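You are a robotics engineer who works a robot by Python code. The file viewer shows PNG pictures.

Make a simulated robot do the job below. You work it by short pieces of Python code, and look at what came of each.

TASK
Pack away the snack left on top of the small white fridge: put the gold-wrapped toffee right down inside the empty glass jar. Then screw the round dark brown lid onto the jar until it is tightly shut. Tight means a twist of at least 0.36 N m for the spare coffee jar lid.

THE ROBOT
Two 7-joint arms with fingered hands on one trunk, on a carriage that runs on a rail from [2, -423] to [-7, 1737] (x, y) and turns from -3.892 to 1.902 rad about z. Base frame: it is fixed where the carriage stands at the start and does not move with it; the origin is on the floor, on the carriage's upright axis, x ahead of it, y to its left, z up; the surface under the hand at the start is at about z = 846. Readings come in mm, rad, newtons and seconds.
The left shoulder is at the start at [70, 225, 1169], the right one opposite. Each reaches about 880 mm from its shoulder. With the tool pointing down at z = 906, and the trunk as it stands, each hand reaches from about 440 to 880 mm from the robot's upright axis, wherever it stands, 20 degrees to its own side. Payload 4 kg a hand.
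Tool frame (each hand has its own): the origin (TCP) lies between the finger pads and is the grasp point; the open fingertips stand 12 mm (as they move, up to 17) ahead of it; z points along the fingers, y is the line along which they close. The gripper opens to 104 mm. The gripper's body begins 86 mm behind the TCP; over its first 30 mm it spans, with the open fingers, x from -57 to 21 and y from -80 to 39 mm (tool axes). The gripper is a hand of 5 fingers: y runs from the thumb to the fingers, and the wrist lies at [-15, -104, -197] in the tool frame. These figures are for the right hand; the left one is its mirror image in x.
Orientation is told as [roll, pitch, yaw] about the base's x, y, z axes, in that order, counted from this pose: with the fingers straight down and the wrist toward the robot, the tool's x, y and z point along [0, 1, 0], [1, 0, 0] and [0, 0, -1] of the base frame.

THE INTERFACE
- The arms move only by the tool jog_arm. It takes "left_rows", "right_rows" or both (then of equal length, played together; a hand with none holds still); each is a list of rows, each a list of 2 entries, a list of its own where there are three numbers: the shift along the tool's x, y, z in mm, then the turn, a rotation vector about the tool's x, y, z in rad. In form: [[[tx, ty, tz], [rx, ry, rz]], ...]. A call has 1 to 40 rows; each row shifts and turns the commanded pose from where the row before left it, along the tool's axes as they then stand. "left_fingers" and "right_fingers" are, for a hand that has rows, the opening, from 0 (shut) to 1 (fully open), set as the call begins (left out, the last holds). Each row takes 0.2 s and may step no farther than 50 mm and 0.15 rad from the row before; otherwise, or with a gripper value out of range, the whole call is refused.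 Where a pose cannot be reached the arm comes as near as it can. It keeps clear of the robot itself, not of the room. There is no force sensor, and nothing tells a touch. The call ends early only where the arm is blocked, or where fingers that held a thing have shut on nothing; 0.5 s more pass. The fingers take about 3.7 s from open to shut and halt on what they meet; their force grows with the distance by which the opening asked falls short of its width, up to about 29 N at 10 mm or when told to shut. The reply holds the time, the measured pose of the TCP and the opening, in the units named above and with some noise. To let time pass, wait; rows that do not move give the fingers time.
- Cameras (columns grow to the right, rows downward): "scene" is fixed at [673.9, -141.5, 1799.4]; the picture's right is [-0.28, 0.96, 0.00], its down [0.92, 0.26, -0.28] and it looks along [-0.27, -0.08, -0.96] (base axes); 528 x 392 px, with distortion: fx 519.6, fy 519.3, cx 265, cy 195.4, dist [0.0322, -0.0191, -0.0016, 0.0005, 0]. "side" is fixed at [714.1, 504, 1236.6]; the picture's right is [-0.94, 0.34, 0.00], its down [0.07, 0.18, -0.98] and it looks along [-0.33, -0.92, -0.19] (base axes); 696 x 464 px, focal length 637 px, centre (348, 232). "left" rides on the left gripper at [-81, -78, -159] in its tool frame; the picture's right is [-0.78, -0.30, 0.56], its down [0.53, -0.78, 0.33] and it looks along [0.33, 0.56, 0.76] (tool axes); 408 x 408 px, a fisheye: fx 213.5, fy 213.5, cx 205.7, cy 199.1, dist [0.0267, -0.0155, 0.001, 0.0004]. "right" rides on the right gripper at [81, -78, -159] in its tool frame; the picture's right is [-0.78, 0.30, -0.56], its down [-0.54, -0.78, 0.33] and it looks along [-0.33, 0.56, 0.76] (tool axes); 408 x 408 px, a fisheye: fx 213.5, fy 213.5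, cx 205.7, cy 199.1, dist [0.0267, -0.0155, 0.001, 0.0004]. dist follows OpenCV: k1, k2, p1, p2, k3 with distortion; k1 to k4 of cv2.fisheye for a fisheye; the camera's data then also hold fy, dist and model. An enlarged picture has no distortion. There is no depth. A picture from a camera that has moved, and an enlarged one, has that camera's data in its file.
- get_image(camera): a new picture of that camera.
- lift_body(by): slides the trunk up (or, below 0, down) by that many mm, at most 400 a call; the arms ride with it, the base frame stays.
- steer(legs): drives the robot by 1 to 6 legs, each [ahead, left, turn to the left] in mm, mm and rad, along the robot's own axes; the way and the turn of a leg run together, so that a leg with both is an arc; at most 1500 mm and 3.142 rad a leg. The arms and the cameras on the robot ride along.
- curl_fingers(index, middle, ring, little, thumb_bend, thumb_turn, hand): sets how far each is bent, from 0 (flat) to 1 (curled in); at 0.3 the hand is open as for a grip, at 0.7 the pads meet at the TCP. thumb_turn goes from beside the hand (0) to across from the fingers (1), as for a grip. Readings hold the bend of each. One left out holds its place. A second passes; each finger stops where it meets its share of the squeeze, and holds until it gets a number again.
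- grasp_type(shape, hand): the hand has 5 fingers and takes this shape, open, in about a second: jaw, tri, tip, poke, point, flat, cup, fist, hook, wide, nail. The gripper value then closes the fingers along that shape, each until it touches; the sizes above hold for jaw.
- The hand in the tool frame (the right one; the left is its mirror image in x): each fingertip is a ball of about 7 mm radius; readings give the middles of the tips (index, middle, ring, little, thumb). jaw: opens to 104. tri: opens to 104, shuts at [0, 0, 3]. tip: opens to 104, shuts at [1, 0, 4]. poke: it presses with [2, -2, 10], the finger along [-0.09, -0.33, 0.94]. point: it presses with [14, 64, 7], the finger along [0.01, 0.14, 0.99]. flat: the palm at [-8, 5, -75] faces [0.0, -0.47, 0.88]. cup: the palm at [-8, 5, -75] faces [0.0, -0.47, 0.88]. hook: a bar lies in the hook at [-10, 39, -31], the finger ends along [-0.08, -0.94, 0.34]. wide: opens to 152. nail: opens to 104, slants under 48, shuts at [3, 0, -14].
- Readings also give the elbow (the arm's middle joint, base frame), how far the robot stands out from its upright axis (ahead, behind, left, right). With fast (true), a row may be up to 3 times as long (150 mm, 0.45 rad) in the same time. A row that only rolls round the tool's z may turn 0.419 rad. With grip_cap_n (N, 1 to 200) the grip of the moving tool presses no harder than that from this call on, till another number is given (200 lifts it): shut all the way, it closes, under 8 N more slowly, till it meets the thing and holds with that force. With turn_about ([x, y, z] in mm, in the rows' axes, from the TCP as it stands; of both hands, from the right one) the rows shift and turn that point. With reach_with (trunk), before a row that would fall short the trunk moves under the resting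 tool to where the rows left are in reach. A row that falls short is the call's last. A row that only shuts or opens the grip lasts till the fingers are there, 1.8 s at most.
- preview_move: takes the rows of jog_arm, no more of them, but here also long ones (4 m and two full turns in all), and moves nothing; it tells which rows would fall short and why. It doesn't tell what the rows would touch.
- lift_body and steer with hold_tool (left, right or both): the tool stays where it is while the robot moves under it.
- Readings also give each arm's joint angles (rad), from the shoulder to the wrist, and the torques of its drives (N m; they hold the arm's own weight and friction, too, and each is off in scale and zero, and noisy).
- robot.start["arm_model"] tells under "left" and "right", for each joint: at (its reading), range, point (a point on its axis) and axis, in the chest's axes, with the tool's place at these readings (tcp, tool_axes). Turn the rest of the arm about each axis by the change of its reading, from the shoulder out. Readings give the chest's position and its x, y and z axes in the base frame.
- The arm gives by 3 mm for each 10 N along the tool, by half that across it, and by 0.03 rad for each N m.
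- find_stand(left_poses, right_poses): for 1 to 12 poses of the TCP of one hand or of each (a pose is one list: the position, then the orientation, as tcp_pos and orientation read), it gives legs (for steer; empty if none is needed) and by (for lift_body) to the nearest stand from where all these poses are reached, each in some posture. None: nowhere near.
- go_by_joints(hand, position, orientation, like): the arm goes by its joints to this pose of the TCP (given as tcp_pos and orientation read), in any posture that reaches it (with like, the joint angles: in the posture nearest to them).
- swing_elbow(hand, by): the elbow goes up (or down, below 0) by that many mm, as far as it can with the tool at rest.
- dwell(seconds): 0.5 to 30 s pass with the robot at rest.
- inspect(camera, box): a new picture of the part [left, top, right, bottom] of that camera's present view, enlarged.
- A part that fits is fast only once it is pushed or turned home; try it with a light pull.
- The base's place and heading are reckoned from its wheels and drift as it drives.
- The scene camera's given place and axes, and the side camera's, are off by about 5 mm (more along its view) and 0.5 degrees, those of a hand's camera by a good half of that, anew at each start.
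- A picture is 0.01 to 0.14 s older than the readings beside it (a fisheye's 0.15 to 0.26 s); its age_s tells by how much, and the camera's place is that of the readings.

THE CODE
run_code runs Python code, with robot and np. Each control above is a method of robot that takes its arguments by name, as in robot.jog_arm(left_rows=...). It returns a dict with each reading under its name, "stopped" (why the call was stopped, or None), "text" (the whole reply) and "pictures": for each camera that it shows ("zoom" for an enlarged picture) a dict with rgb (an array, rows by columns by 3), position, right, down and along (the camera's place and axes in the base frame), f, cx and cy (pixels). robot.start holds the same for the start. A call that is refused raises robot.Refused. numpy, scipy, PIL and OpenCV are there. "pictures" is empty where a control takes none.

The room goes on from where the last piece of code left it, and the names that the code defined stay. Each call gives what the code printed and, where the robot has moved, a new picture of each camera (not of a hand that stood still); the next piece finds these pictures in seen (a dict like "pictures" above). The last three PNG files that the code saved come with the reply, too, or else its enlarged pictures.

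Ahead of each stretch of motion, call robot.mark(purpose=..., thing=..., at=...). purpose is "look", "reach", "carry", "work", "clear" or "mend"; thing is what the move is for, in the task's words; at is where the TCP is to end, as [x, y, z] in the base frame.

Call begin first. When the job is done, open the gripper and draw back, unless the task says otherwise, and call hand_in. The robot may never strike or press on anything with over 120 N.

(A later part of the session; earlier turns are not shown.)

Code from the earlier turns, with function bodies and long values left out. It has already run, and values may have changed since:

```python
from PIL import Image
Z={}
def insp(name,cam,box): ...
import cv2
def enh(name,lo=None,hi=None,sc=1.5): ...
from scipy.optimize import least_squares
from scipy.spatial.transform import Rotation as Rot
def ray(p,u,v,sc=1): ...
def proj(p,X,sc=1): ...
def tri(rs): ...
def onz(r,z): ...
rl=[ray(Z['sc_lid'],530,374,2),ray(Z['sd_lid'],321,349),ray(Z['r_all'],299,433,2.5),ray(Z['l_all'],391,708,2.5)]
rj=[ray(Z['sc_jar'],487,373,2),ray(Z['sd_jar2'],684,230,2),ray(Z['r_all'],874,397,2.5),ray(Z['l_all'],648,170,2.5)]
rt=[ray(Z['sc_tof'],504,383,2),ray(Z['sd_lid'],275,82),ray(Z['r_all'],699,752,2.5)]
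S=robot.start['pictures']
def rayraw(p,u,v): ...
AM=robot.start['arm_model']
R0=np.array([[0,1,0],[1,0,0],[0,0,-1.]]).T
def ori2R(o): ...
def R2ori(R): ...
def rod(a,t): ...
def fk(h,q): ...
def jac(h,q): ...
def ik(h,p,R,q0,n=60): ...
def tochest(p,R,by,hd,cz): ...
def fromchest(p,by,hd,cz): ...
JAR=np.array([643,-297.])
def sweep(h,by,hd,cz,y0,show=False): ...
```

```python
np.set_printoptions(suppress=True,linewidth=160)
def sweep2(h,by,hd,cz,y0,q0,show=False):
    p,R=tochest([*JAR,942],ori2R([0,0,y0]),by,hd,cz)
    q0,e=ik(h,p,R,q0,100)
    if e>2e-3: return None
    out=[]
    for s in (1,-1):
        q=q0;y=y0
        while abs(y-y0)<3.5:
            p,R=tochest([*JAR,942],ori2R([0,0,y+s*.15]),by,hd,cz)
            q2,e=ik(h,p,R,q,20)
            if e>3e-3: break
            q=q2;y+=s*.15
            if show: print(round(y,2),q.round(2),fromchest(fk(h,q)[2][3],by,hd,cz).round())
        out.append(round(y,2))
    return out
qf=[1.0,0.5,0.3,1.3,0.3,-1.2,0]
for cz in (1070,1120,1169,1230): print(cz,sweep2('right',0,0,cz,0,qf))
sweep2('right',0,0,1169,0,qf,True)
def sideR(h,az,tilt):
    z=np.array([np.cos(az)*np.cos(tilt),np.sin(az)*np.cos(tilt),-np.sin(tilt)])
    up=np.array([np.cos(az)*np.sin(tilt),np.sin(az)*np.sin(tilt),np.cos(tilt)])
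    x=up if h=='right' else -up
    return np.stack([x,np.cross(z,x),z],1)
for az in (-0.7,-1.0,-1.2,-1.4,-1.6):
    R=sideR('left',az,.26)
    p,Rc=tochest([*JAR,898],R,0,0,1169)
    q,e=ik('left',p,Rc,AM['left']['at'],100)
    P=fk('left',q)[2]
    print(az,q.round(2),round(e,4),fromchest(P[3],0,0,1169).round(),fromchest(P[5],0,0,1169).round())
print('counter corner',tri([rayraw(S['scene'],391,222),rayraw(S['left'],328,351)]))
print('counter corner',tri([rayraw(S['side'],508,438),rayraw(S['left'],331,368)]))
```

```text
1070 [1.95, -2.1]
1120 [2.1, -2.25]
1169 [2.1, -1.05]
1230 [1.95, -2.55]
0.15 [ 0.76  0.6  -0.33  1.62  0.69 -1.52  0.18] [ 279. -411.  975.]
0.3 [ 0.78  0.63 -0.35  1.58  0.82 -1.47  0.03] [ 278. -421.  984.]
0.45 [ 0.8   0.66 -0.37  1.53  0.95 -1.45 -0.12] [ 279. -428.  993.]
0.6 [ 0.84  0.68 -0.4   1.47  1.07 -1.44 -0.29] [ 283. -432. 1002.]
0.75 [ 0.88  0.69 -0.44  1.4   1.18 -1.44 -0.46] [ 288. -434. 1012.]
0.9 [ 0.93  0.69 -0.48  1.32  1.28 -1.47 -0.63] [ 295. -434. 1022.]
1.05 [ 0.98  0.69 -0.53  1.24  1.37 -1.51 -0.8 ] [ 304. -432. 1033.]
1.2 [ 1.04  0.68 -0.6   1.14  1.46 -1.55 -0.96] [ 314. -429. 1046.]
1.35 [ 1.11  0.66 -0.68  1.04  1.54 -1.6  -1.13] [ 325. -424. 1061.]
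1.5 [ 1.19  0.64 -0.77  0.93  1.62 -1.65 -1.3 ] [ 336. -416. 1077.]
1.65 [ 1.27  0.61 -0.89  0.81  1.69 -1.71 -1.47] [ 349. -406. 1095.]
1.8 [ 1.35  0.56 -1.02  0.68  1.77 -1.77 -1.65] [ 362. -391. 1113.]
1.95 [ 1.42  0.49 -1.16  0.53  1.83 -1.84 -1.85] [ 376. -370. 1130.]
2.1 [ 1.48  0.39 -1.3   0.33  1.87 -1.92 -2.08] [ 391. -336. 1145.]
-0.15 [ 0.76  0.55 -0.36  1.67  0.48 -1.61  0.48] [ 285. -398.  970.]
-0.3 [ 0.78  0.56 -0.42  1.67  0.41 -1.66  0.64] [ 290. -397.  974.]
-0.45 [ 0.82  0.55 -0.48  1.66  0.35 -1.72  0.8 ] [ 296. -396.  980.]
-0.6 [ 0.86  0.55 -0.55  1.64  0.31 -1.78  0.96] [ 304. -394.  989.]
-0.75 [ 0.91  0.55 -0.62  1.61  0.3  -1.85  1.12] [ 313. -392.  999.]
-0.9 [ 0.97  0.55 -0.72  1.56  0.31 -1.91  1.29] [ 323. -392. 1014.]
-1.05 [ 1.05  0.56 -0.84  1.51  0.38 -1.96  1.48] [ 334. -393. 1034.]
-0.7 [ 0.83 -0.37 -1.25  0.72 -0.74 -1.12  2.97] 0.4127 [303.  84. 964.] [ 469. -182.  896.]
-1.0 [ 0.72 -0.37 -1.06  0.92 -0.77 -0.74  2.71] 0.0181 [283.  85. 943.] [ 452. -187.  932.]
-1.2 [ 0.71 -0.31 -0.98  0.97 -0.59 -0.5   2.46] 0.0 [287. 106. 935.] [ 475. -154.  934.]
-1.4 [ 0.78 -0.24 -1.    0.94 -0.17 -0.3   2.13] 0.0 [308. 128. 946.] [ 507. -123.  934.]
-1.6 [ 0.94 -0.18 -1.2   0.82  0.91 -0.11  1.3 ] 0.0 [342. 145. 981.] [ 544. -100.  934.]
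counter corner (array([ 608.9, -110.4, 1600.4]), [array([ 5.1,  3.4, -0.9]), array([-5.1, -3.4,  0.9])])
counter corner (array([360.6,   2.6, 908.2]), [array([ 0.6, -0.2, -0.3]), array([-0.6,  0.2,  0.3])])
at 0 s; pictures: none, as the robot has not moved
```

```python
from scipy.spatial.transform import Slerp
def rows_between(poses):
    rows=[]
    for (p0,Ra),(p1,Rb) in zip(poses[:-1],poses[1:]):
        rows.append([(Ra.T@(np.array(p1)-np.array(p0))).tolist(),Rot.from_matrix(Ra.T@Rb).as_rotvec().tolist()])
    return rows
st=robot.start
def emu(p,R,by,hd):
    a,b=tochest(p,R,by,hd,0);return a,b
TOF=np.array([496,-316.])
for by,hd in [(0,0),(-230,-.2)]:
    cur=(np.array(st['right_tcp_pos']),ori2R(st['right_orientation']))
    Rs=sideR('right',0.9,.26)
    W=[([379,-398,1209],ori2R([0,0,0])),([*TOF,950],ori2R([0,0,-.15])),([*TOF,860],ori2R([0,0,-.15])),([*TOF,980],ori2R([0,0,-.15])),([*JAR,980],ori2R([0,0,0])),([*JAR,920],ori2R([0,0,0])),([*JAR,990],ori2R([0,0,0])),
       (np.array([*JAR,898])-Rs[:,2]*90,Rs),([*JAR,898],Rs)]
    r=robot.preview_move(right_rows=rows_between([cur]+[emu(p,R,by,hd) for p,R in W]))
    print(r['text']);print(r.keys())
    cur=(np.array(st['left_tcp_pos']),ori2R(st['left_orientation']))
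    W=[([626,-3,1244],ori2R([0,0,0])),([526,-143,960],ori2R([0,0,0])),([526,-143,860],ori2R([0,0,0])),([526,-143,980],ori2R([0,0,0])),([*JAR,980],ori2R([0,0,1.4]))]+[([*JAR,942],ori2R([0,0,y])) for y in (1.4,.5,-.5,-1.5,-2,-2.3,-2.6)]
    r=robot.preview_move(left_rows=rows_between([cur]+[emu(p,R,by,hd) for p,R in W]))
    print(r['text'])
```

```text
right hand would fall short: row 8, 9 (row 8: joint 1, 5 at its end (1 is at the shoulder); short by 40.0 mm and 0.524 rad; another posture of the arm reaches the last pose; with reach_with the robot looks for a place from which the rows are in reach)
right fingertips at the last pose, as now bent (base frame): [[691.0, -330.0, 903.0], [690.0, -333.0, 887.0], [685.0, -340.0, 871.0], [669.0, -356.0, 862.0], [598.0, -259.0, 898.0]]
dict_keys(['stopped', 'text', 'right hand would fall short', 'right fingertips at the last pose, as now bent (base frame)', 'pictures'])
left hand would fall short: row 5, 6, 7, 8, 9, 10, 11, 12 (row 5: the arm would meet the robot's body; short by 128.0 mm and 0.925 rad; no clear posture reaches the last pose from here; with reach_with the robot looks for a place from which the rows are in reach)
left fingertips at the last pose, as now bent (base frame): [[588.0, -321.0, 939.0], [596.0, -336.0, 938.0], [604.0, -351.0, 942.0], [615.0, -362.0, 961.0], [692.0, -266.0, 940.0]]
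right hand would fall short: row 2, 3, 4, 5, 6, 7, 8, 9 (row 2: joint 1, 2 at its end (1 is at the shoulder); short by 161.0 mm and 0.087 rad; another posture of the arm reaches the last pose; with reach_with the robot looks for a place from which the rows are in reach)
right fingertips at the last pose, as now bent (base frame): [[696.0, 39.0, 903.0], [696.0, 36.0, 886.0], [692.0, 29.0, 871.0], [680.0, 10.0, 861.0], [591.0, 90.0, 897.0]]
dict_keys(['stopped', 'text', 'right hand would fall short', 'right fingertips at the last pose, as now bent (base frame)', 'pictures'])
left hand would fall short: row 12 (row 12: the arm is stretched; short by 1.0 mm and 0.087 rad; no clear posture reaches the last pose from here; it does with the tool turned by [-0.017, -0.262, 0.0] rad about the base axes; with reach_with the robot looks for a place from which the rows are in reach)
left fingertips at the last pose, as now bent (base frame): [[595.0, 28.0, 939.0], [606.0, 15.0, 938.0], [617.0, 2.0, 942.0], [629.0, -7.0, 961.0], [686.0, 103.0, 940.0]]
at 0 s; pictures: scene, side
```

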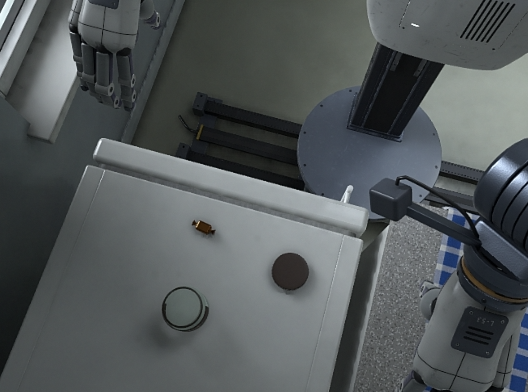

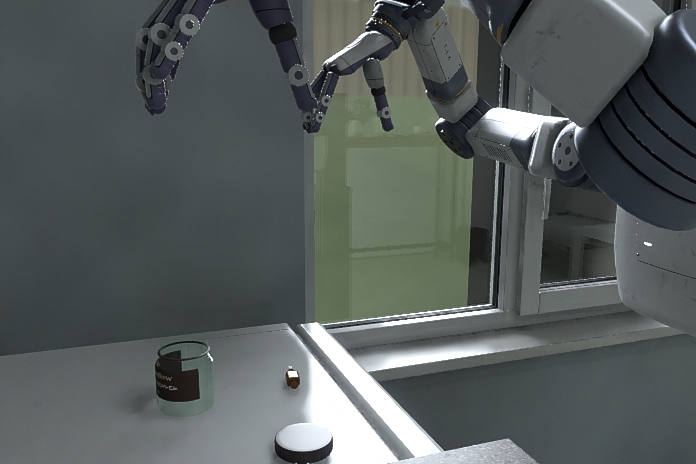

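```python
p,Rc=tochest([495,-316,990],ori2R([0,0,-.146]),0,0,1169)
qt,e=ik('right',p,Rc,[0.76,0.9,-0.7,1.9,0.8,-1.5,0.3],100);print(qt.round(2),e)
q0=np.array(st['right_joint angles'])
for s in np.linspace(0,1,11):
    pp,RR,P,A=fk('right',q0+(qt-q0)*s)
    print(round(s,1),(pp+[0,0,1169]).round(),RR[:,2].round(2),(P[3]+[0,0,1169]).round(),(P[5]+[0,0,1169]).round())
q=qt
for pos,R,by,hd in [([*TOF,860],ori2R([0,0,-.146]),0,0),([*JAR,935],ori2R([0,0,-.146]),0,0),([*JAR,1000],ori2R([0,0,0]),-230,-.2)]+[([*JAR,898],sideR('right',a,.26),-230,-.2) for a in (.6,.9,1.2)]:
    p,Rc=tochest(pos,R,by,hd,1169);q,e=ik('right',p,Rc,q,100);P=fk('right',q)[2]
    print(q.round(2),round(e,4),fromchest(P[3],by,hd,1169).round(),fromchest(P[5],by,hd,1169).round())
a=onz(ray(Z['sc_tof'],356,324,2),858);b=onz(ray(Z['sc_tof'],660,462,2),858);print(a,b,np.arctan2(*(b-a)[:2]),np.linalg.norm(b-a))
```

```text
[ 0.92  1.24 -0.76  2.21  0.97 -1.48  0.98] 1.1256524102395155e-15
0.0 [ 379. -398. 1210.] [ 0.  0. -1.] [  80. -564. 1201.] [ 275. -413. 1407.]
0.1 [ 398. -306. 1223.] [ 0.02  0.53 -0.85] [  83. -565. 1187.] [ 290. -418. 1384.]
0.2 [ 404. -238. 1274.] [-0.03  0.92 -0.4 ] [  88. -565. 1174.] [ 305. -419. 1360.]
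0.3 [ 416. -216. 1343.] [-0.01  0.98  0.21] [  95. -565. 1161.] [ 319. -417. 1336.]
0.4 [ 447. -238. 1397.] [0.16 0.69 0.7 ] [ 103. -563. 1149.] [ 333. -411. 1312.]
0.5 [ 497. -287. 1408.] [0.47 0.21 0.86] [ 112. -561. 1138.] [ 346. -402. 1289.]
0.6 [ 551. -336. 1365.] [ 0.78 -0.21  0.59] [ 123. -559. 1128.] [ 358. -390. 1267.]
0.7 [ 590. -362. 1278.] [ 0.91 -0.41  0.05] [ 136. -556. 1120.] [ 369. -375. 1245.]
0.8 [ 595. -361. 1171.] [ 0.77 -0.37 -0.51] [ 149. -552. 1113.] [ 378. -357. 1225.]
0.9 [ 561. -340. 1068.] [ 0.42 -0.19 -0.89] [ 163. -547. 1108.] [ 385. -337. 1205.]
1.0 [ 495. -316.  990.] [ 0.  0. -1.] [ 178. -542. 1105.] [ 390. -316. 1187.]
[ 0.67  1.22 -0.92  2.14  0.66 -1.2   1.09] 0.0 [ 161. -539. 1074.] [ 391. -316. 1057.]
[ 1.08  0.88 -0.99  1.66  0.81 -1.33  0.82] 0.0 [ 279. -476. 1070.] [ 538. -297. 1132.]
[ 1.47  0.15 -1.34  1.37  0.89 -1.4   0.98] 0.0 [ 348. -564. 1139.] [ 539. -312. 1197.]
[ 0.32 -0.05 -0.65  1.62 -0.67 -0.75  2.21] 0.0 [ 148. -462.  852.] [ 424. -321.  934.]
[ 0.4   0.13 -0.66  1.62 -0.13 -0.55  1.89] 0.0 [ 161. -525.  863.] [ 440. -384.  934.]
[ 0.67  0.38 -0.95  1.51  0.47 -0.3   1.7 ] 0.0 [ 207. -615.  924.] [ 475. -440.  934.]
[ 494.58197035 -332.48603338  858.        ] [ 501.16260534 -288.83069935  858.        ] 0.14961425595133415 44.148532779281595
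at 0 s; pictures: none, as the robot has not moved
```

```python
qt2=qt.copy();qt2[4]-=np.pi;qt2[5]*=-1;qt2[6]-=np.pi
mn=1e9
for s in np.linspace(0,1,6):
    pp,RR,P,A=fk('right',q0+(qt2-q0)*s);mn=min(mn,pp[2]+1169)
    print(round(s,1),(pp+[0,0,1169]).round(),RR[:,2].round(2),(P[3]+[0,0,1169]).round())
LOG=[]
def keep(r):
    global last
    last=r;LOG.append({k:v for k,v in r.items() if k!='pictures'})
    if r['stopped']: print('STOPPED',r['stopped'])
    return r
if mn>975:
    robot.mark(purpose='reach',thing='gold-wrapped toffee',at=[496,-316,860])
    keep(robot.grasp_type(shape='tip',hand='right'))
    keep(robot.go_by_joints(hand='right',position=[495,-316,990],orientation=[0,0,-.15],like=qt2.tolist()))
    print(last['text'])
```

```text
0.0 [ 379. -398. 1210.] [ 0.  0. -1.] [  80. -564. 1201.]
0.2 [ 407. -408. 1161.] [-0.02  0.04 -1.  ] [  88. -565. 1174.]
0.4 [ 433. -403. 1112.] [-0.03  0.06 -1.  ] [ 103. -563. 1149.]
0.6 [ 457. -385. 1066.] [-0.03  0.06 -1.  ] [ 123. -559. 1128.]
0.8 [ 478. -354. 1025.] [-0.02  0.04 -1.  ] [ 149. -552. 1113.]
1.0 [ 495. -316.  990.] [ 0.  0. -1.] [ 178. -542. 1105.]
t: 3.9
left_tcp_pos: [625.9, -2.7, 1243.5]
left_orientation: [0.0, -0.002, 0.001]
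left_finger_gap: 103.6
left_shape: jaw
left_bend: [0.3, 0.3, 0.3, 0.3, 0.3, 0.97]
left_fingertips: [[-6.0, 58.0, 3.0], [11.2, 59.4, 4.0], [28.2, 60.4, 0.5], [43.1, 57.1, -19.2], [-0.3, -59.4, 2.4]]
left_joint angles: [1.716, 0.049, -0.855, 1.201, 0.806, -1.925, 0.82]
left_joint torques: [20.21, 0.06, 4.17, 0.75, -0.42, 0.67, 0.01]
left_elbow: [405.3, 225.3, 1232.0]
right_tcp_pos: [495.0, -316.4, 990.8]
right_orientation: [0.007, -0.003, -0.15]
right_finger_gap: 104.2
right_shape: tip
right_bend: [0.3, 0.93, 0.95, 0.96, 0.3, 0.97]
right_fingertips: [[0.0, 57.7, 2.2], [-9.2, -4.8, -46.9], [-25.7, -7.4, -54.2], [-36.0, -8.5, -60.8], [-0.5, -59.7, 1.9]]
right_joint angles: [0.916, 1.237, -0.761, 2.213, -2.171, 1.477, -2.155]
right_joint torques: [10.51, 6.14, 5.7, 0.19, -0.64, -0.48, -0.05]
right_elbow: [174.4, -543.3, 1103.6]
trunk travel left (down, up): [-664.0, 276.0]
robot x, y, heading: [-1.2, 1.7, 0.0]
stands out: [701.0, 228.0, 1957.0, 644.0]
chest position: [0.3, 0.1, 1168.5]
chest axes: [[1.0, 0.0, -0.0001], [0.0, 1.0, 0.0], [0.0001, 0.0, 1.0]]
at 4 s; pictures: scene, right, side
```

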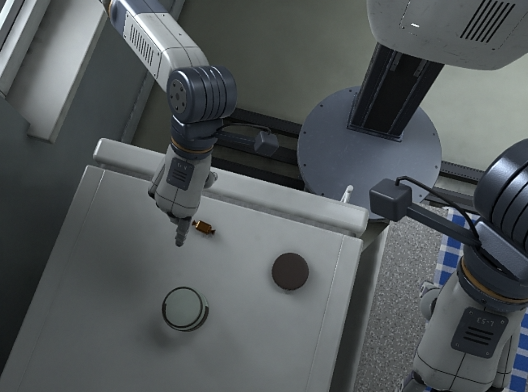

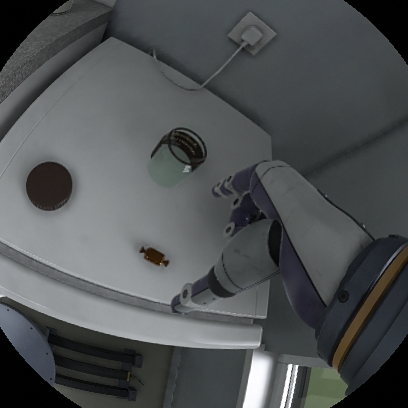

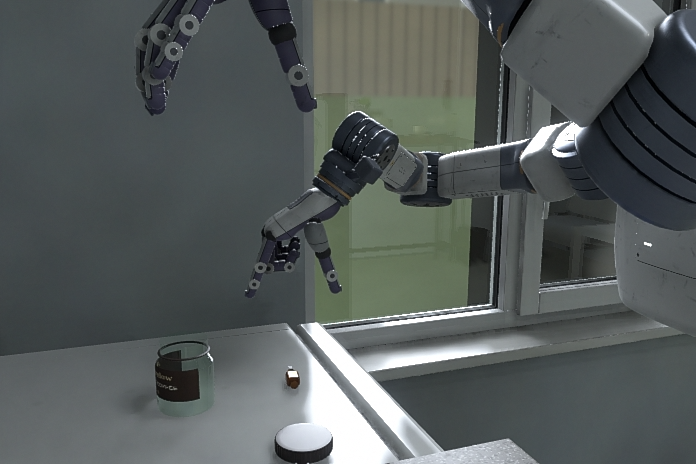

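```python
insp('r2_tof','right',[125,230,185,285]);enh('r2_tof',sc=2)
insp('r2_jar','right',[140,115,215,195]);enh('r2_jar',sc=2)
insp('r2_lid','right',[18,152,82,220]);enh('r2_lid',sc=2)
```

```text
r2_tof (408, 408, 3) {'position': array([ 428.3, -224.6, 1148.6]), 'right': array([ 0.1754, -0.814 ,  0.5536]), 'down': array([-0.8476, -0.4109, -0.3357]), 'along': array([ 0.5008, -0.4104, -0.7622]), 'f': 1273.1, 'cx': 532.0, 'cy': -172.8, 'age_s': 0.176}
r2_jar (408, 408, 3) {'position': array([ 428.3, -224.6, 1148.6]), 'right': array([ 0.1754, -0.814 ,  0.5536]), 'down': array([-0.8476, -0.4109, -0.3357]), 'along': array([ 0.5008, -0.4104, -0.7622]), 'f': 999.0, 'cx': 347.6, 'cy': 427.0, 'age_s': 0.176}
r2_lid (408, 408, 3) {'position': array([ 428.3, -224.6, 1148.6]), 'right': array([ 0.1754, -0.814 ,  0.5536]), 'down': array([-0.8476, -0.4109, -0.3357]), 'along': array([ 0.5008, -0.4104, -0.7622]), 'f': 725.9, 'cx': 879.2, 'cy': 266.1, 'age_s': 0.176}
at 4 s; pictures: r2_tof.png, r2_jar.png, r2_lid.png
```

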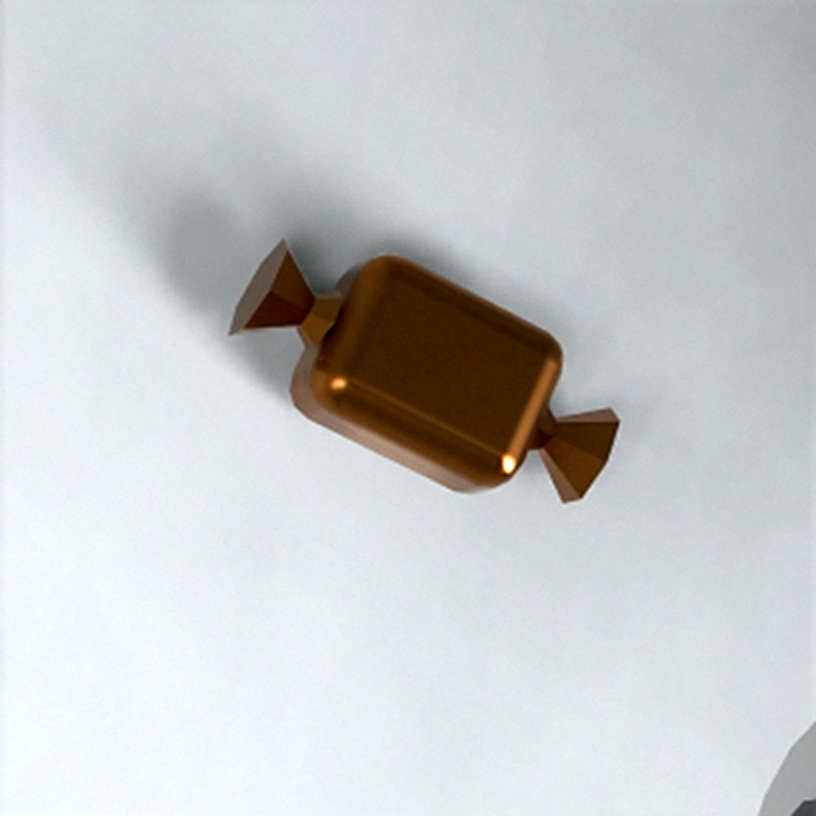

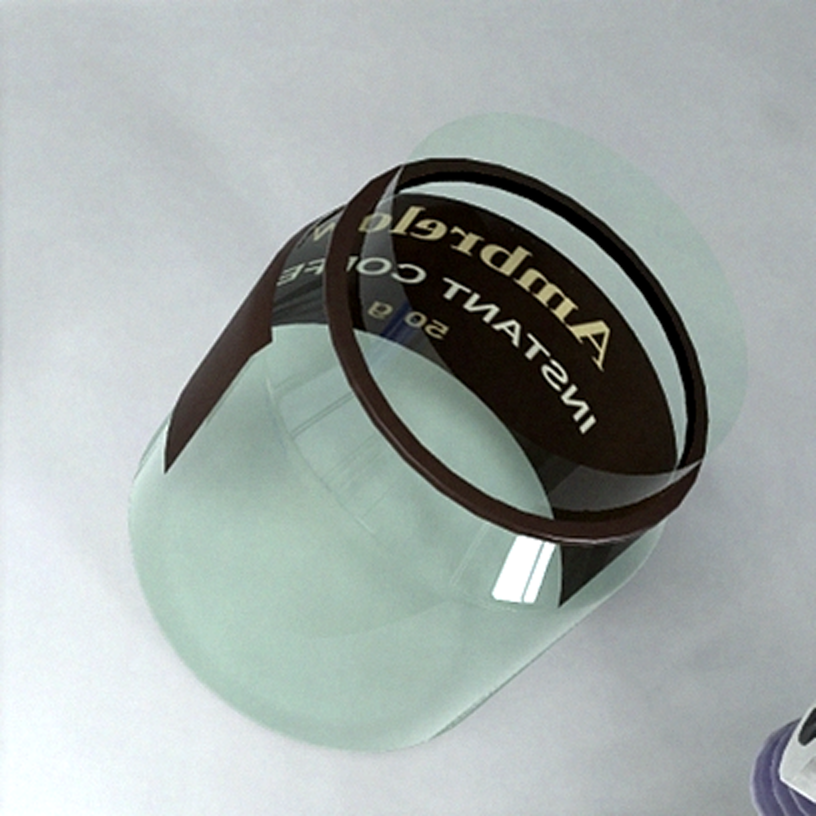

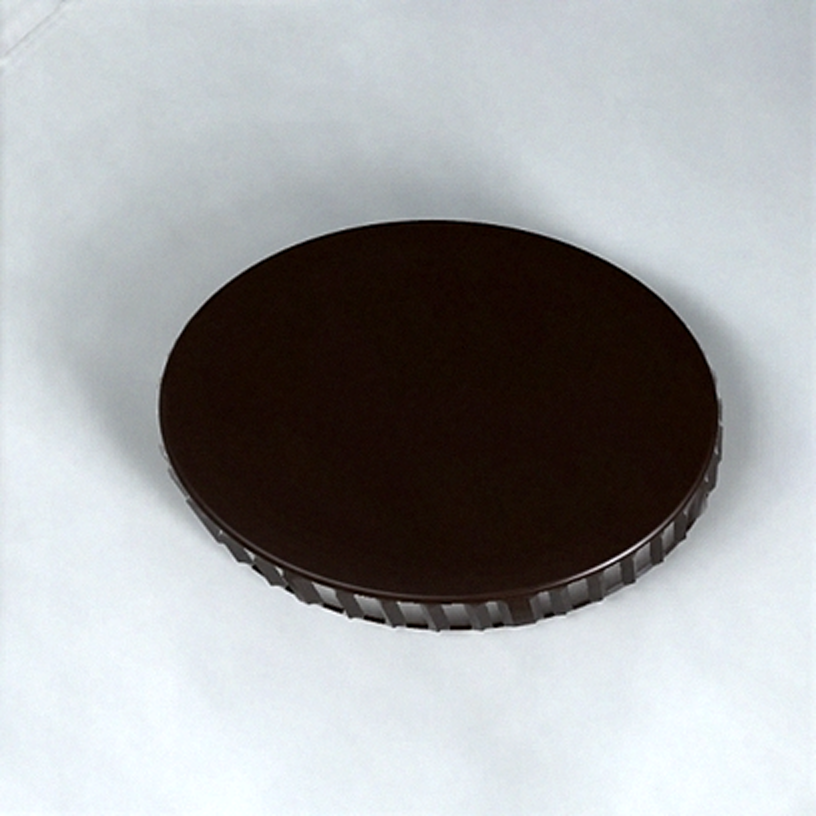

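```python
def pose(h,r=None):
    r=r or last
    return np.array(r[h+'_tcp_pos'],float),ori2R(r[h+'_orientation'])
def tips(h,r=None):
    r=r or last;p,R=pose(h,r);return p+np.array(r[h+'_fingertips'])@R.T
def over(name,pts=(),curves=(),sc=2,rad=7,cam=None,gam=.7):
    p=cam or Z[name]
    a=Z[name]['rgb'].astype(float);a=(np.clip(a/np.percentile(a,97),0,1)**gam*255).astype(np.uint8)
    a=cv2.resize(a,None,fx=sc,fy=sc,interpolation=cv2.INTER_CUBIC)
    for X in pts:
        uv=proj(p,X,sc)[0];r=rad*p['f']*sc/((X-p['position'])@p['along'])
        cv2.circle(a,tuple(np.round(uv).astype(int).tolist()),int(r),(255,0,0),1);cv2.circle(a,tuple(np.round(uv).astype(int).tolist()),1,(255,0,0),2)
    for C in curves:
        for uv in proj(p,C,sc): cv2.circle(a,tuple(np.round(uv).astype(int).tolist()),1,(255,255,0),-1)
    Image.fromarray(a).save(name+'.png')
T=tips('right');TL=tips('left');print(T,TL)
insp('sd_f','side',[235,235,355,310]);over('sd_f',T)
insp('sc_f','scene',[155,195,230,255]);over('sc_f',T)
insp('r2_f','right',[155,165,270,325]);over('r2_f',T)
```

```text
[[ 552.06066151 -325.00830076  988.77316354]
 [ 488.69113746 -325.08278561 1037.61984075]
 [ 483.62572831 -341.05587625 1044.79633052]
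 [ 480.97264269 -351.118342   1051.32074004]
 [ 435.90354879 -307.96065986  988.71745541]] [[ 683.91185499   -8.64199113 1240.61600592]
 [ 685.29665149    8.55940227 1239.61880792]
 [ 686.272649     25.56038677 1243.12080092]
 [ 682.9183573    40.45703993 1262.81416152]
 [ 566.50524849   -3.05939492 1240.98120488]]
sd_f (464, 696, 3) {'position': array([ 714.1,  504. , 1236.6]), 'right': array([-0.9406,  0.3395,  0.    ]), 'down': array([ 0.0656,  0.1818, -0.9811]), 'along': array([-0.3331, -0.9229, -0.1933]), 'f': 3697.0, 'cx': 655.4, 'cy': -2.9, 'age_s': 0.098}
sc_f (393, 528, 3) {'position': array([ 673.9, -141.5, 1799.4]), 'right': array([-0.276 ,  0.9612,  0.    ]), 'down': array([ 0.9218,  0.2647, -0.2832]), 'along': array([-0.2722, -0.0782, -0.9591]), 'f': 3398.4, 'cx': 737.6, 'cy': 2.6, 'age_s': 0.09}
r2_f (408, 408, 3) {'position': array([ 428.3, -224.6, 1148.6]), 'right': array([ 0.1754, -0.814 ,  0.5536]), 'down': array([-0.8476, -0.4109, -0.3357]), 'along': array([ 0.5008, -0.4104, -0.7622]), 'f': 479.0, 'cx': 185.2, 'cy': 79.2, 'age_s': 0.176}
at 4 s; pictures: sd_f.png, sc_f.png, r2_f.png
```

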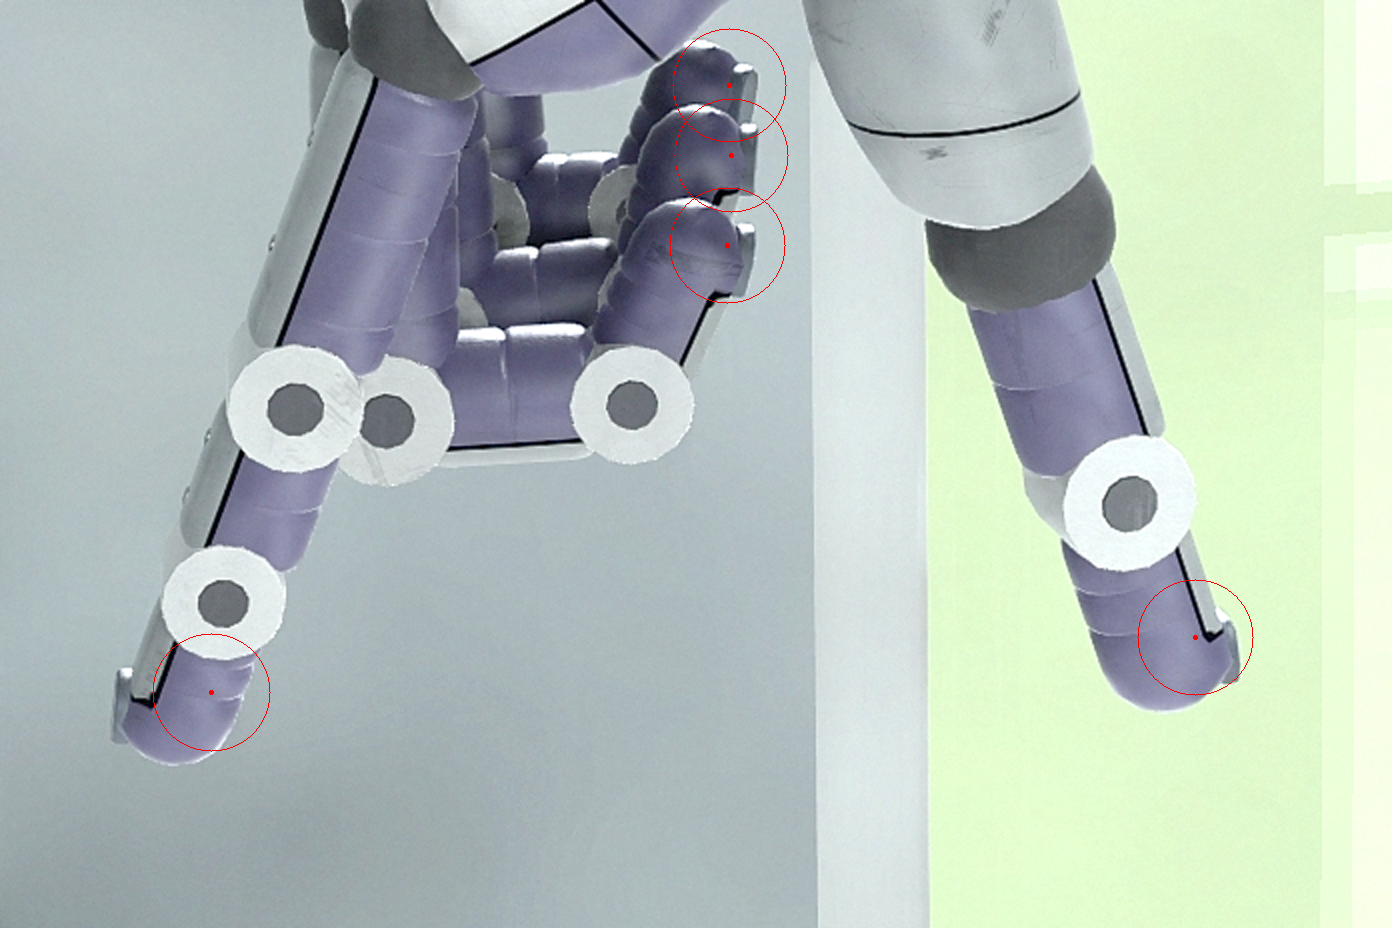

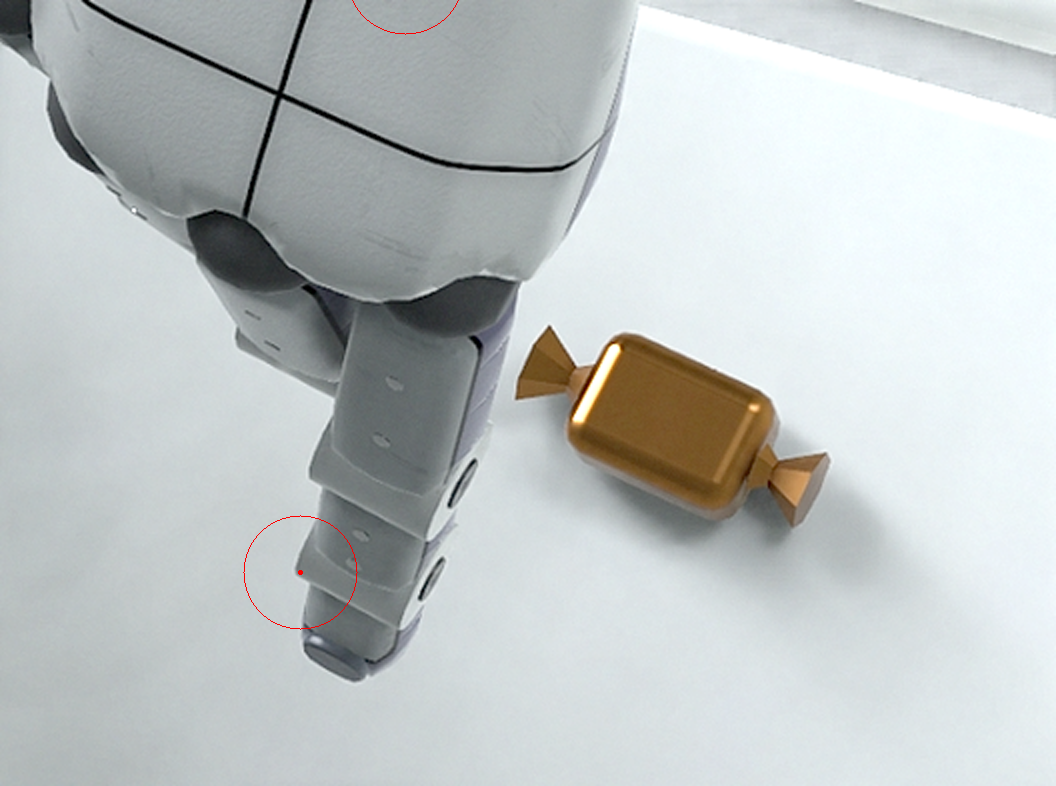

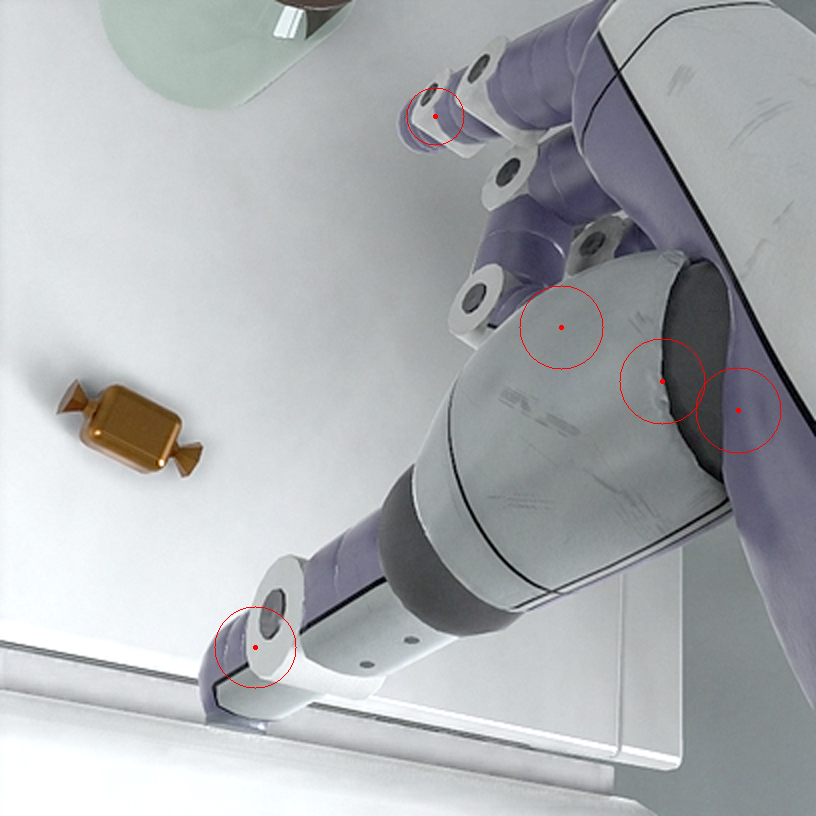

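```python
def camof(n): return {'sc':'scene','sd':'side'}.get(n[:2]) or ('right' if n[0]=='r' else 'left')
def grp(n): return n.split('_')[0]
PTS=[ # name, view, sc, u,v
('A_t','sd_jar2',2,829,407),('A_b','sd_jar2',2,846,713),('B_t','sd_jar2',2,656,223),
('A_t','r2_jar',2,271,341),('A_b','r2_jar',2,164,473),('B_b','r2_jar',2,559,607),
('A_t','sc_jar',2,751,355),('A_b','sc_jar',2,789,377),('B_b','sc_jar',2,304,334),
('A_t','l_all',2.5,547,266),('A_b','l_all',2.5,515,305),('B_t','l_all',2.5,751,122),('B_b','l_all',2.5,709,168),
('tof','sc_tof',2,504,383),('tof','sd_lid',1,275,82),('tof','r_all',2.5,699,752),('tof','r2_tof',2,444,361)]
KN=[(T[0],'sd_f',2,178,707),(T[4],'sd_f',2,1163,647),(T[1],'sd_f',2,690,253),(T[0],'sc_f',2,356,622),(T[0],'r2_f',2,428,124),(T[4],'r2_f',2,245,670)]
CIR=[('lid','r2_lid',2,[(437,220),(160,410),(719,410),(445,599)]),
('lid','sc_lid',2,[(530,153),(309,372),(751,375),(530,596)]),
('lid','sd_lid',1,[(322,289),(200,352),(444,345),(320,412)]),
('lid','r_all',2.5,[(283,353),(184,420),(414,450),(315,513)]),
('lid','l_all',2.5,[(360,611),(270,680),(511,735),(422,805)]),
('col','r2_jar',2,[(446,170),(335,281),(696,426),(588,530)]),
('col','sc_jar',2,[(490,146),(708,370),(480,600),(267,375)]),
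('col','sd_jar2',2,[(730,140),(939,205),(640,321),(430,255)]),
('col','l_all',2.5,[(645,82),(792,172),(650,257),(504,168)]),
('col','r_all',2.5,[(853,333),(800,377),(947,420),(895,463)])]
def corr(p,d):
    B=np.stack([p['right'],p['down'],p['along']],1)
    B2=B@Rot.from_rotvec(d[3:]).as_matrix()
    q=dict(p);q['position']=p['position']+B@d[:3];q['right'],q['down'],q['along']=B2.T;return q
def circ(c,r,n=72):
    t=np.linspace(0,2*np.pi,n,endpoint=False);return np.array(c)+np.stack([r*np.cos(t),r*np.sin(t),0*t],1)
def cdist(rr,c,r):
    o,d=rr;X=onz(rr,c[2]);v=X-c;n=np.linalg.norm(v);u=v/n;t=np.array([-u[1],u[0],0]);m=np.cross(t,d);m/=np.linalg.norm(m)
    return (n-r)*abs(m@u)
def bundle():
    global SOL
    V={c:np.zeros(6) for c in('scene','side','right','left')}
    views=set(x[1] for x in PTS+KN+CIR)
    for v in views:
        if camof(v) in('right','left'): V['g_'+grp(v)]=np.zeros(6)
    for n in set(x[0] for x in PTS): V[n]=tri([ray(Z[v],u,w,s) for m,v,s,u,w in PTS if m==n])[0]
    V['lid']=np.array([527,-143,864,33.]);V['col']=np.array([644,-297,928,32.])
    ks=list(V);ix=np.cumsum([0]+[len(V[k]) for k in ks])
    un=lambda x:{k:x[ix[i]:ix[i+1]] for i,k in enumerate(ks)}
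    def f(x):
        D=un(x);res=[]
        C={v:corr(Z[v],D[camof(v)]+D.get('g_'+grp(v),0)) for v in views}
        for n,v,s,u,w in PTS+KN:
            X=D[n] if isinstance(n,str) else n;c=C[v]
            res+=list((proj(c,X,s)[0]-[u,w])/s/c['f']*((X-c['position'])@c['along'])/(0.5 if isinstance(n,str) else 0.8))
        for n,v,s,L in CIR:
            res+=[cdist(ray(C[v],u,w,s),D[n][:3],D[n][3])/.4 for u,w in L]
        for k in ks:
            if k in('scene','side'): res+=list(D[k]/[4,4,7,.007,.007,.007])
            elif k in('right','left'): res+=list(D[k]/[2.2,2.2,4,.004,.004,.004])
            elif k[:2]=='g_': res+=list(D[k]/[.4,.4,.4,.001,.001,.001])
        return np.array(res)
    r=least_squares(f,np.concatenate([V[k] for k in ks]),x_scale='jac',loss='soft_l1')
    SOL=un(r.x);sd=un(np.sqrt(np.diag(np.linalg.inv(r.jac.T@r.jac))))
    print('rms',np.sqrt((r.fun**2).mean()),'max',abs(r.fun).max(),abs(r.fun).argmax())
    for k in ks: print(k,SOL[k].round(4 if len(SOL[k])==6 else 1),sd[k].round(1)[:3])
bundle()
def C(v): return corr(Z[v],SOL[camof(v)]+SOL.get('g_'+grp(v),0))
def fitc(obs,x0,fixxy=None):
    def f(x):
        c=np.array([*(fixxy if fixxy is not None else x[:2]),x[2]])
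        return [cdist(ray(C(v),u,w,s),c,x[3]) for v,s,L in obs for u,w in L]+list(1e-4*(x-x0))
    r=least_squares(f,np.array(x0,float));return r.x.round(1),r.fun[:-4].round(1)
J=SOL['col'][:2]
print('mouth',fitc([('r2_jar',2,[(505,112),(748,370),(620,475),(388,230)]),('sd_jar2',2,[(434,135),(923,97)])],[*J,942,31],J))
print('base',fitc([('r2_jar',2,[(128,515),(370,750),(200,665)]),('sd_jar2',2,[(640,899),(999,735),(422,790)])],[*J,848,38],J))
print('lidbot',fitc([('r2_lid',2,[(455,629),(300,600),(620,590)]),('sd_lid',1,[(230,445),(420,435),(199,405),(446,395)])],[*SOL['lid'][:2],848,33],SOL['lid'][:2]))
```

```text
rms 0.5194365771108481 max 2.788775084381386 59
scene [-1.7357 -3.1634  2.7241  0.0016 -0.0069  0.0018] [3.5 3.8 3. ]
side [ 1.8869  0.4268 -0.6978  0.0019  0.0027  0.0008] [3.  2.9 3.3]
right [ 0.8192 -1.8607  2.2534  0.0002  0.0047  0.0062] [1.  1.  1.1]
left [-0.9873  0.5354  1.5933 -0.0043 -0.0018 -0.0008] [1.8 1.7 1.9]
g_l [-0.0299  0.0172  0.0148 -0.0002 -0.0001 -0.0001] [0.4 0.4 0.4]
g_r2 [ 0.0416 -0.006  -0.1033  0.0001 -0.     -0.0002] [0.4 0.4 0.4]
g_r [-0.016  -0.0412  0.1253 -0.0001  0.0002  0.0005] [0.4 0.4 0.4]
tof [ 495.6 -319.8  864.8] [0.6 0.8 0.9]
A_b [ 631.9 -264.3  875.1] [0.7 0.8 1. ]
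B_t [ 646.  -334.5  916. ] [0.8 1.  1.1]
B_b [ 646.2 -336.7  875.2] [0.8 0.9 1.4]
A_t [ 632.3 -265.3  915.7] [0.7 0.8 0.9]
lid [ 529.7 -144.8  865.5   32.8] [0.8 0.9 1. ]
col [ 645.3 -299.   928.7   31.4] [0.7 0.7 0.8]
mouth (array([ 645.3, -299. ,  944.1,   30.3]), array([-0.1,  0.2,  0. ,  0.1, -0.1, -0.1]))
base (array([ 645.3, -299. ,  855.2,   36.2]), array([ 0.1,  0.2, -1.4,  0.8,  0.1,  0.4]))
lidbot (array([ 529.7, -144.8,  851.3,   33.4]), array([-0.2,  0.3,  0. ,  0.1, -0.1,  0.1, -0.1]))
at 4 s; pictures: none, as the robot has not moved
```

```python
CMD={'right':(np.array([495,-316,990.]),ori2R([0,0,-.15])),'left':(np.array([625.5,-2.5,1243.5]),ori2R([0,0,0]))}
def bez(P,s):
    P=[np.array(p,float) for p in P]
    while len(P)>1: P=[a+(b-a)*s for a,b in zip(P[:-1],P[1:])]
    return P[0]
def ease(t,k=.7): return (1-k)*t+k*(t*t*(3-2*t))
def path(h,p,R=None,n=6,via=(),start=None,k=.7,rs=(0,1)):
    p0,Ra=start or CMD[h]
    if R is None: R=Ra
    rv=R if np.ndim(R)==1 else Rot.from_matrix(Ra.T@R).as_rotvec()
    out=[]
    for i in range(1,n+1):
        t=i/n;s=ease(t,k);u=ease(np.clip((t-rs[0])/(rs[1]-rs[0]),0,1),k)
        out.append((bez([p0,*via,p],s),Ra@Rot.from_rotvec(np.array(rv)*u).as_matrix()))
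    return out
def show(h):
    print(h,'pos',last[h+'_tcp_pos'],'cmd',CMD[h][0].round(1),'ori',last[h+'_orientation'],'cmd',R2ori(CMD[h][1]).round(3),'gap',last[h+'_finger_gap'])
    print('  tips',last[h+'_fingertips'],'bend',last[h+'_bend']);print('  q',last[h+'_joint angles'],'tau',last[h+'_joint torques'],'elbow',last[h+'_elbow'],'chest',last['chest position'])
def go(left=None,right=None,preview=False,**kw):
    a={}
    for h,P in(('left',left),('right',right)):
        if P: a[h+'_rows']=rows_between([CMD[h]]+P)
    if preview:
        r=robot.preview_move(**a);print(r['text']);return r
    keep(robot.jog_arm(**a,**kw))
    for h,P in(('left',left),('right',right)):
        if P: CMD[h]=P[-1] if not last['stopped'] else pose(h);show(h)
    ex=[k for k in last if k not in robot.start]
    if ex: print({k:last[k] for k in ex})
    return last
go(right=path('right',[495.6,-320,874],n=9),right_fingers=0.4)
T3=tips('right');print(T3)
insp('sd_3','side',[245,335,345,405]);over('sd_3',T3[[0,4]],cam=C('sd_3'))
insp('r3_t','right',[140,185,250,295]);over('r3_t',list(T3[[0,4]])+[SOL['tof']],cam=C('r3_t'))
```

```text
right pos [495.2, -320.2, 874.4] cmd [ 495.6 -320.   874. ] ori [0.007, -0.001, -0.15] cmd [ 0.    0.   -0.15] gap 42.5
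  tips [[0.7, 28.1, 3.9], [-9.2, -4.8, -46.9], [-25.7, -7.4, -54.2], [-36.0, -8.5, -60.8], [-0.4, -28.8, 3.4]] bend [0.54, 0.93, 0.95, 0.96, 0.53, 1.0]
  q [0.677, 1.241, -0.885, 2.154, -2.438, 1.213, -2.066] tau [10.24, 8.25, 6.11, 2.43, -0.74, -0.35, 0.0] elbow [159.1, -539.5, 1079.5] chest [0.2, 0.1, 1168.6]
{"right joints allow a turn about the tool's z of": [5.411, -0.524]}
[[ 523.09698842 -323.68067546  870.53309745]
 [ 488.98373538 -328.89678041  921.22962806]
 [ 483.93252321 -344.87201672  928.41134657]
 [ 481.29234209 -354.9364328   934.93798219]
 [ 466.67055451 -316.26865861  870.96848503]]
sd_3 (464, 696, 3) {'position': array([ 714.1,  504. , 1236.6]), 'right': array([-0.9406,  0.3395,  0.    ]), 'down': array([ 0.0656,  0.1818, -0.9811]), 'along': array([-0.3331, -0.9229, -0.1933]), 'f': 4225.1, 'cx': 699.3, 'cy': -682.7, 'age_s': 0.085}
r3_t (408, 408, 3) {'position': array([ 429.7, -229.8, 1033.7]), 'right': array([ 0.1751, -0.814 ,  0.5539]), 'down': array([-0.8471, -0.4112, -0.3365]), 'along': array([ 0.5017, -0.4103, -0.7615]), 'f': 722.8, 'cx': 245.4, 'cy': 49.2, 'age_s': 0.163}
at 6 s; pictures: scene, right, side, sd_3.png, r3_t.png
```

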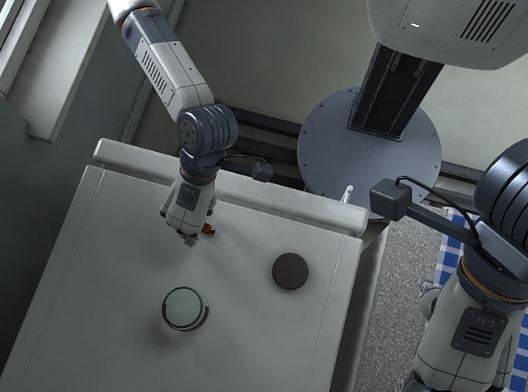

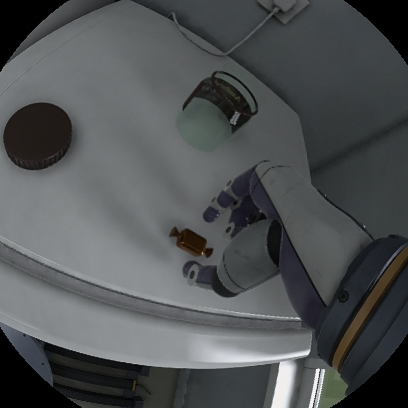

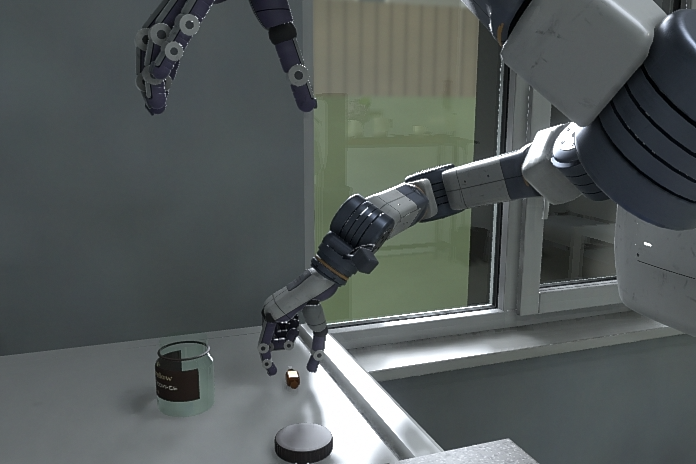

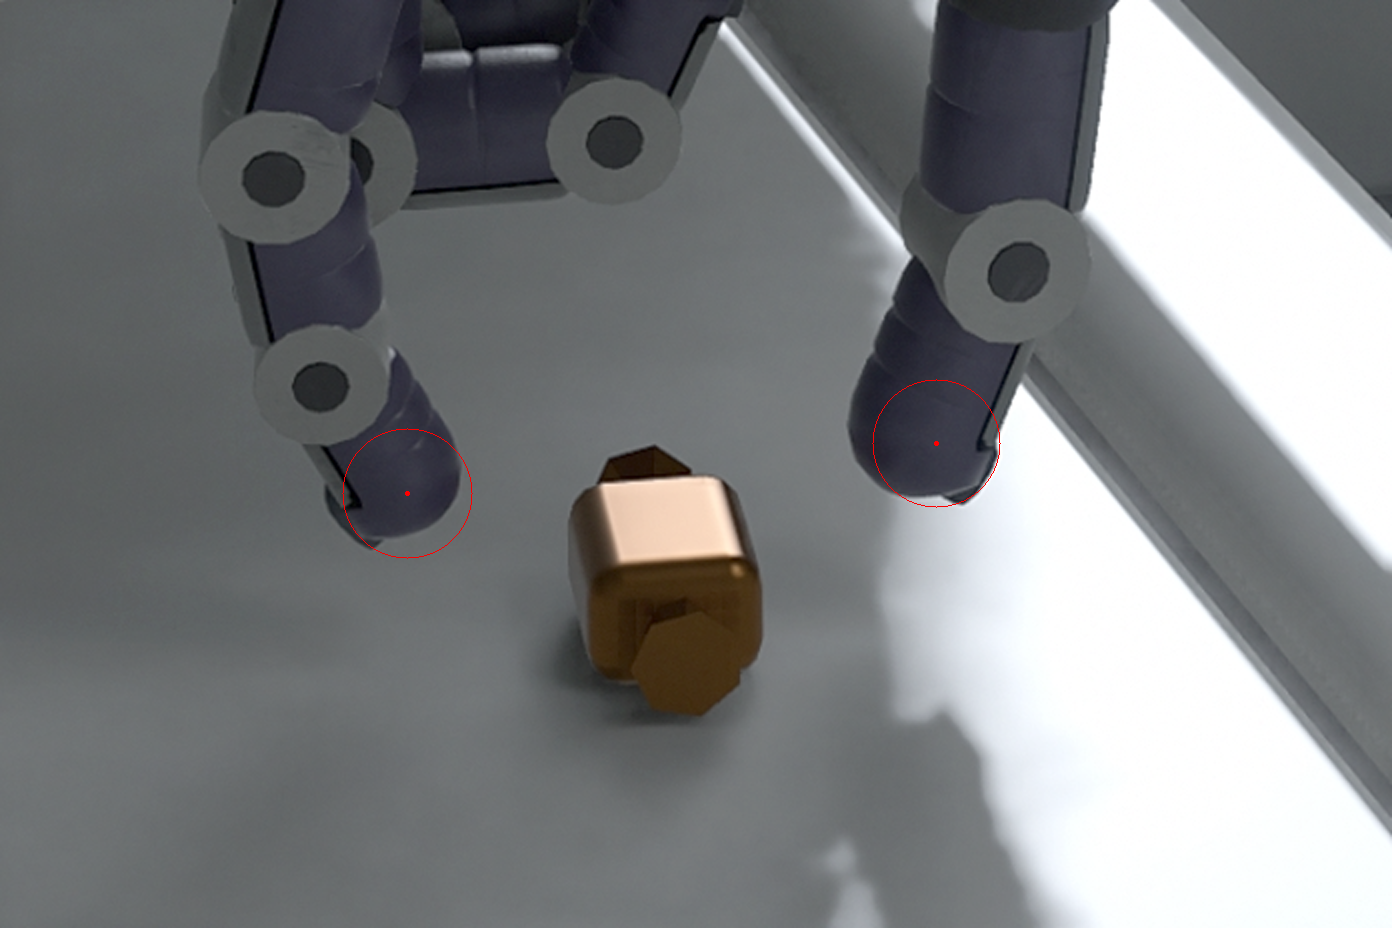

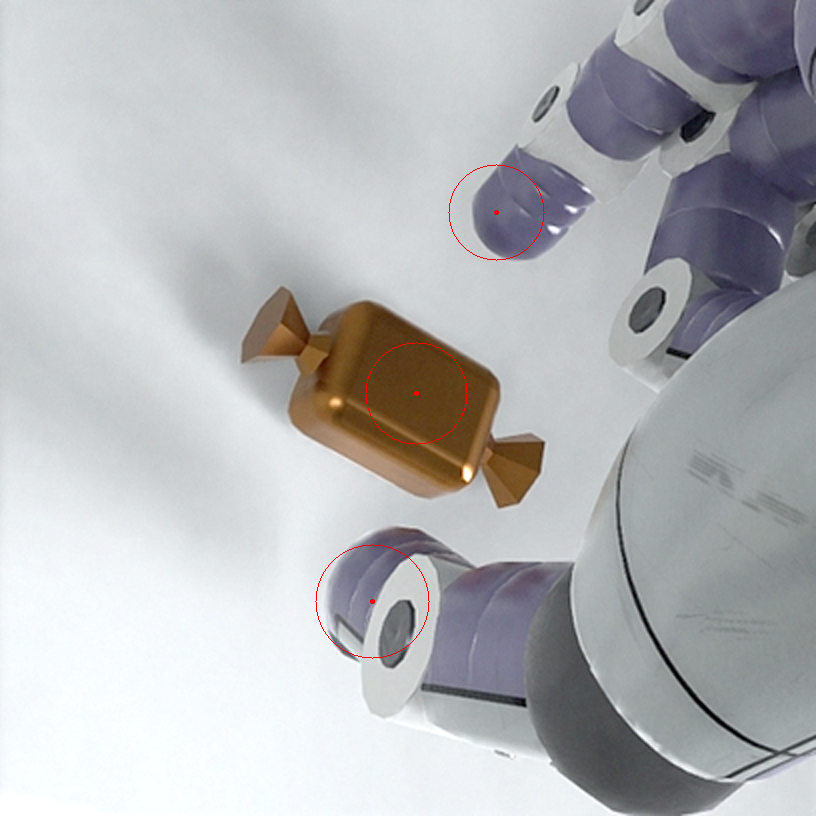

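```python
insp('r3_lid','right',[2,95,80,178]);over('r3_lid',curves=[circ(SOL['lid'][:3],SOL['lid'][3]),circ([*SOL['lid'][:2],851],33.4)],cam=C('r3_lid'))
insp('r3_jar','right',[170,55,270,158]);over('r3_jar',pts=[SOL[k] for k in('A_t','A_b','B_t','B_b')],rad=1,curves=[circ(SOL['col'][:3],SOL['col'][3]),circ([*J,944.1],30.3),circ([*J,851],36)],cam=C('r3_jar'))
```

```text
r3_lid (408, 408, 3) {'position': array([ 429.7, -229.8, 1033.7]), 'right': array([ 0.1751, -0.814 ,  0.5539]), 'down': array([-0.8471, -0.4112, -0.3365]), 'along': array([ 0.5017, -0.4103, -0.7615]), 'f': 444.2, 'cx': 702.6, 'cy': 408.1, 'age_s': 0.163}
r3_jar (408, 408, 3) {'position': array([ 429.7, -229.8, 1033.7]), 'right': array([ 0.1751, -0.814 ,  0.5539]), 'down': array([-0.8471, -0.4112, -0.3365]), 'along': array([ 0.5017, -0.4103, -0.7615]), 'f': 653.1, 'cx': 149.1, 'cy': 535.3, 'age_s': 0.163}
at 6 s; pictures: r3_lid.png, r3_jar.png
```

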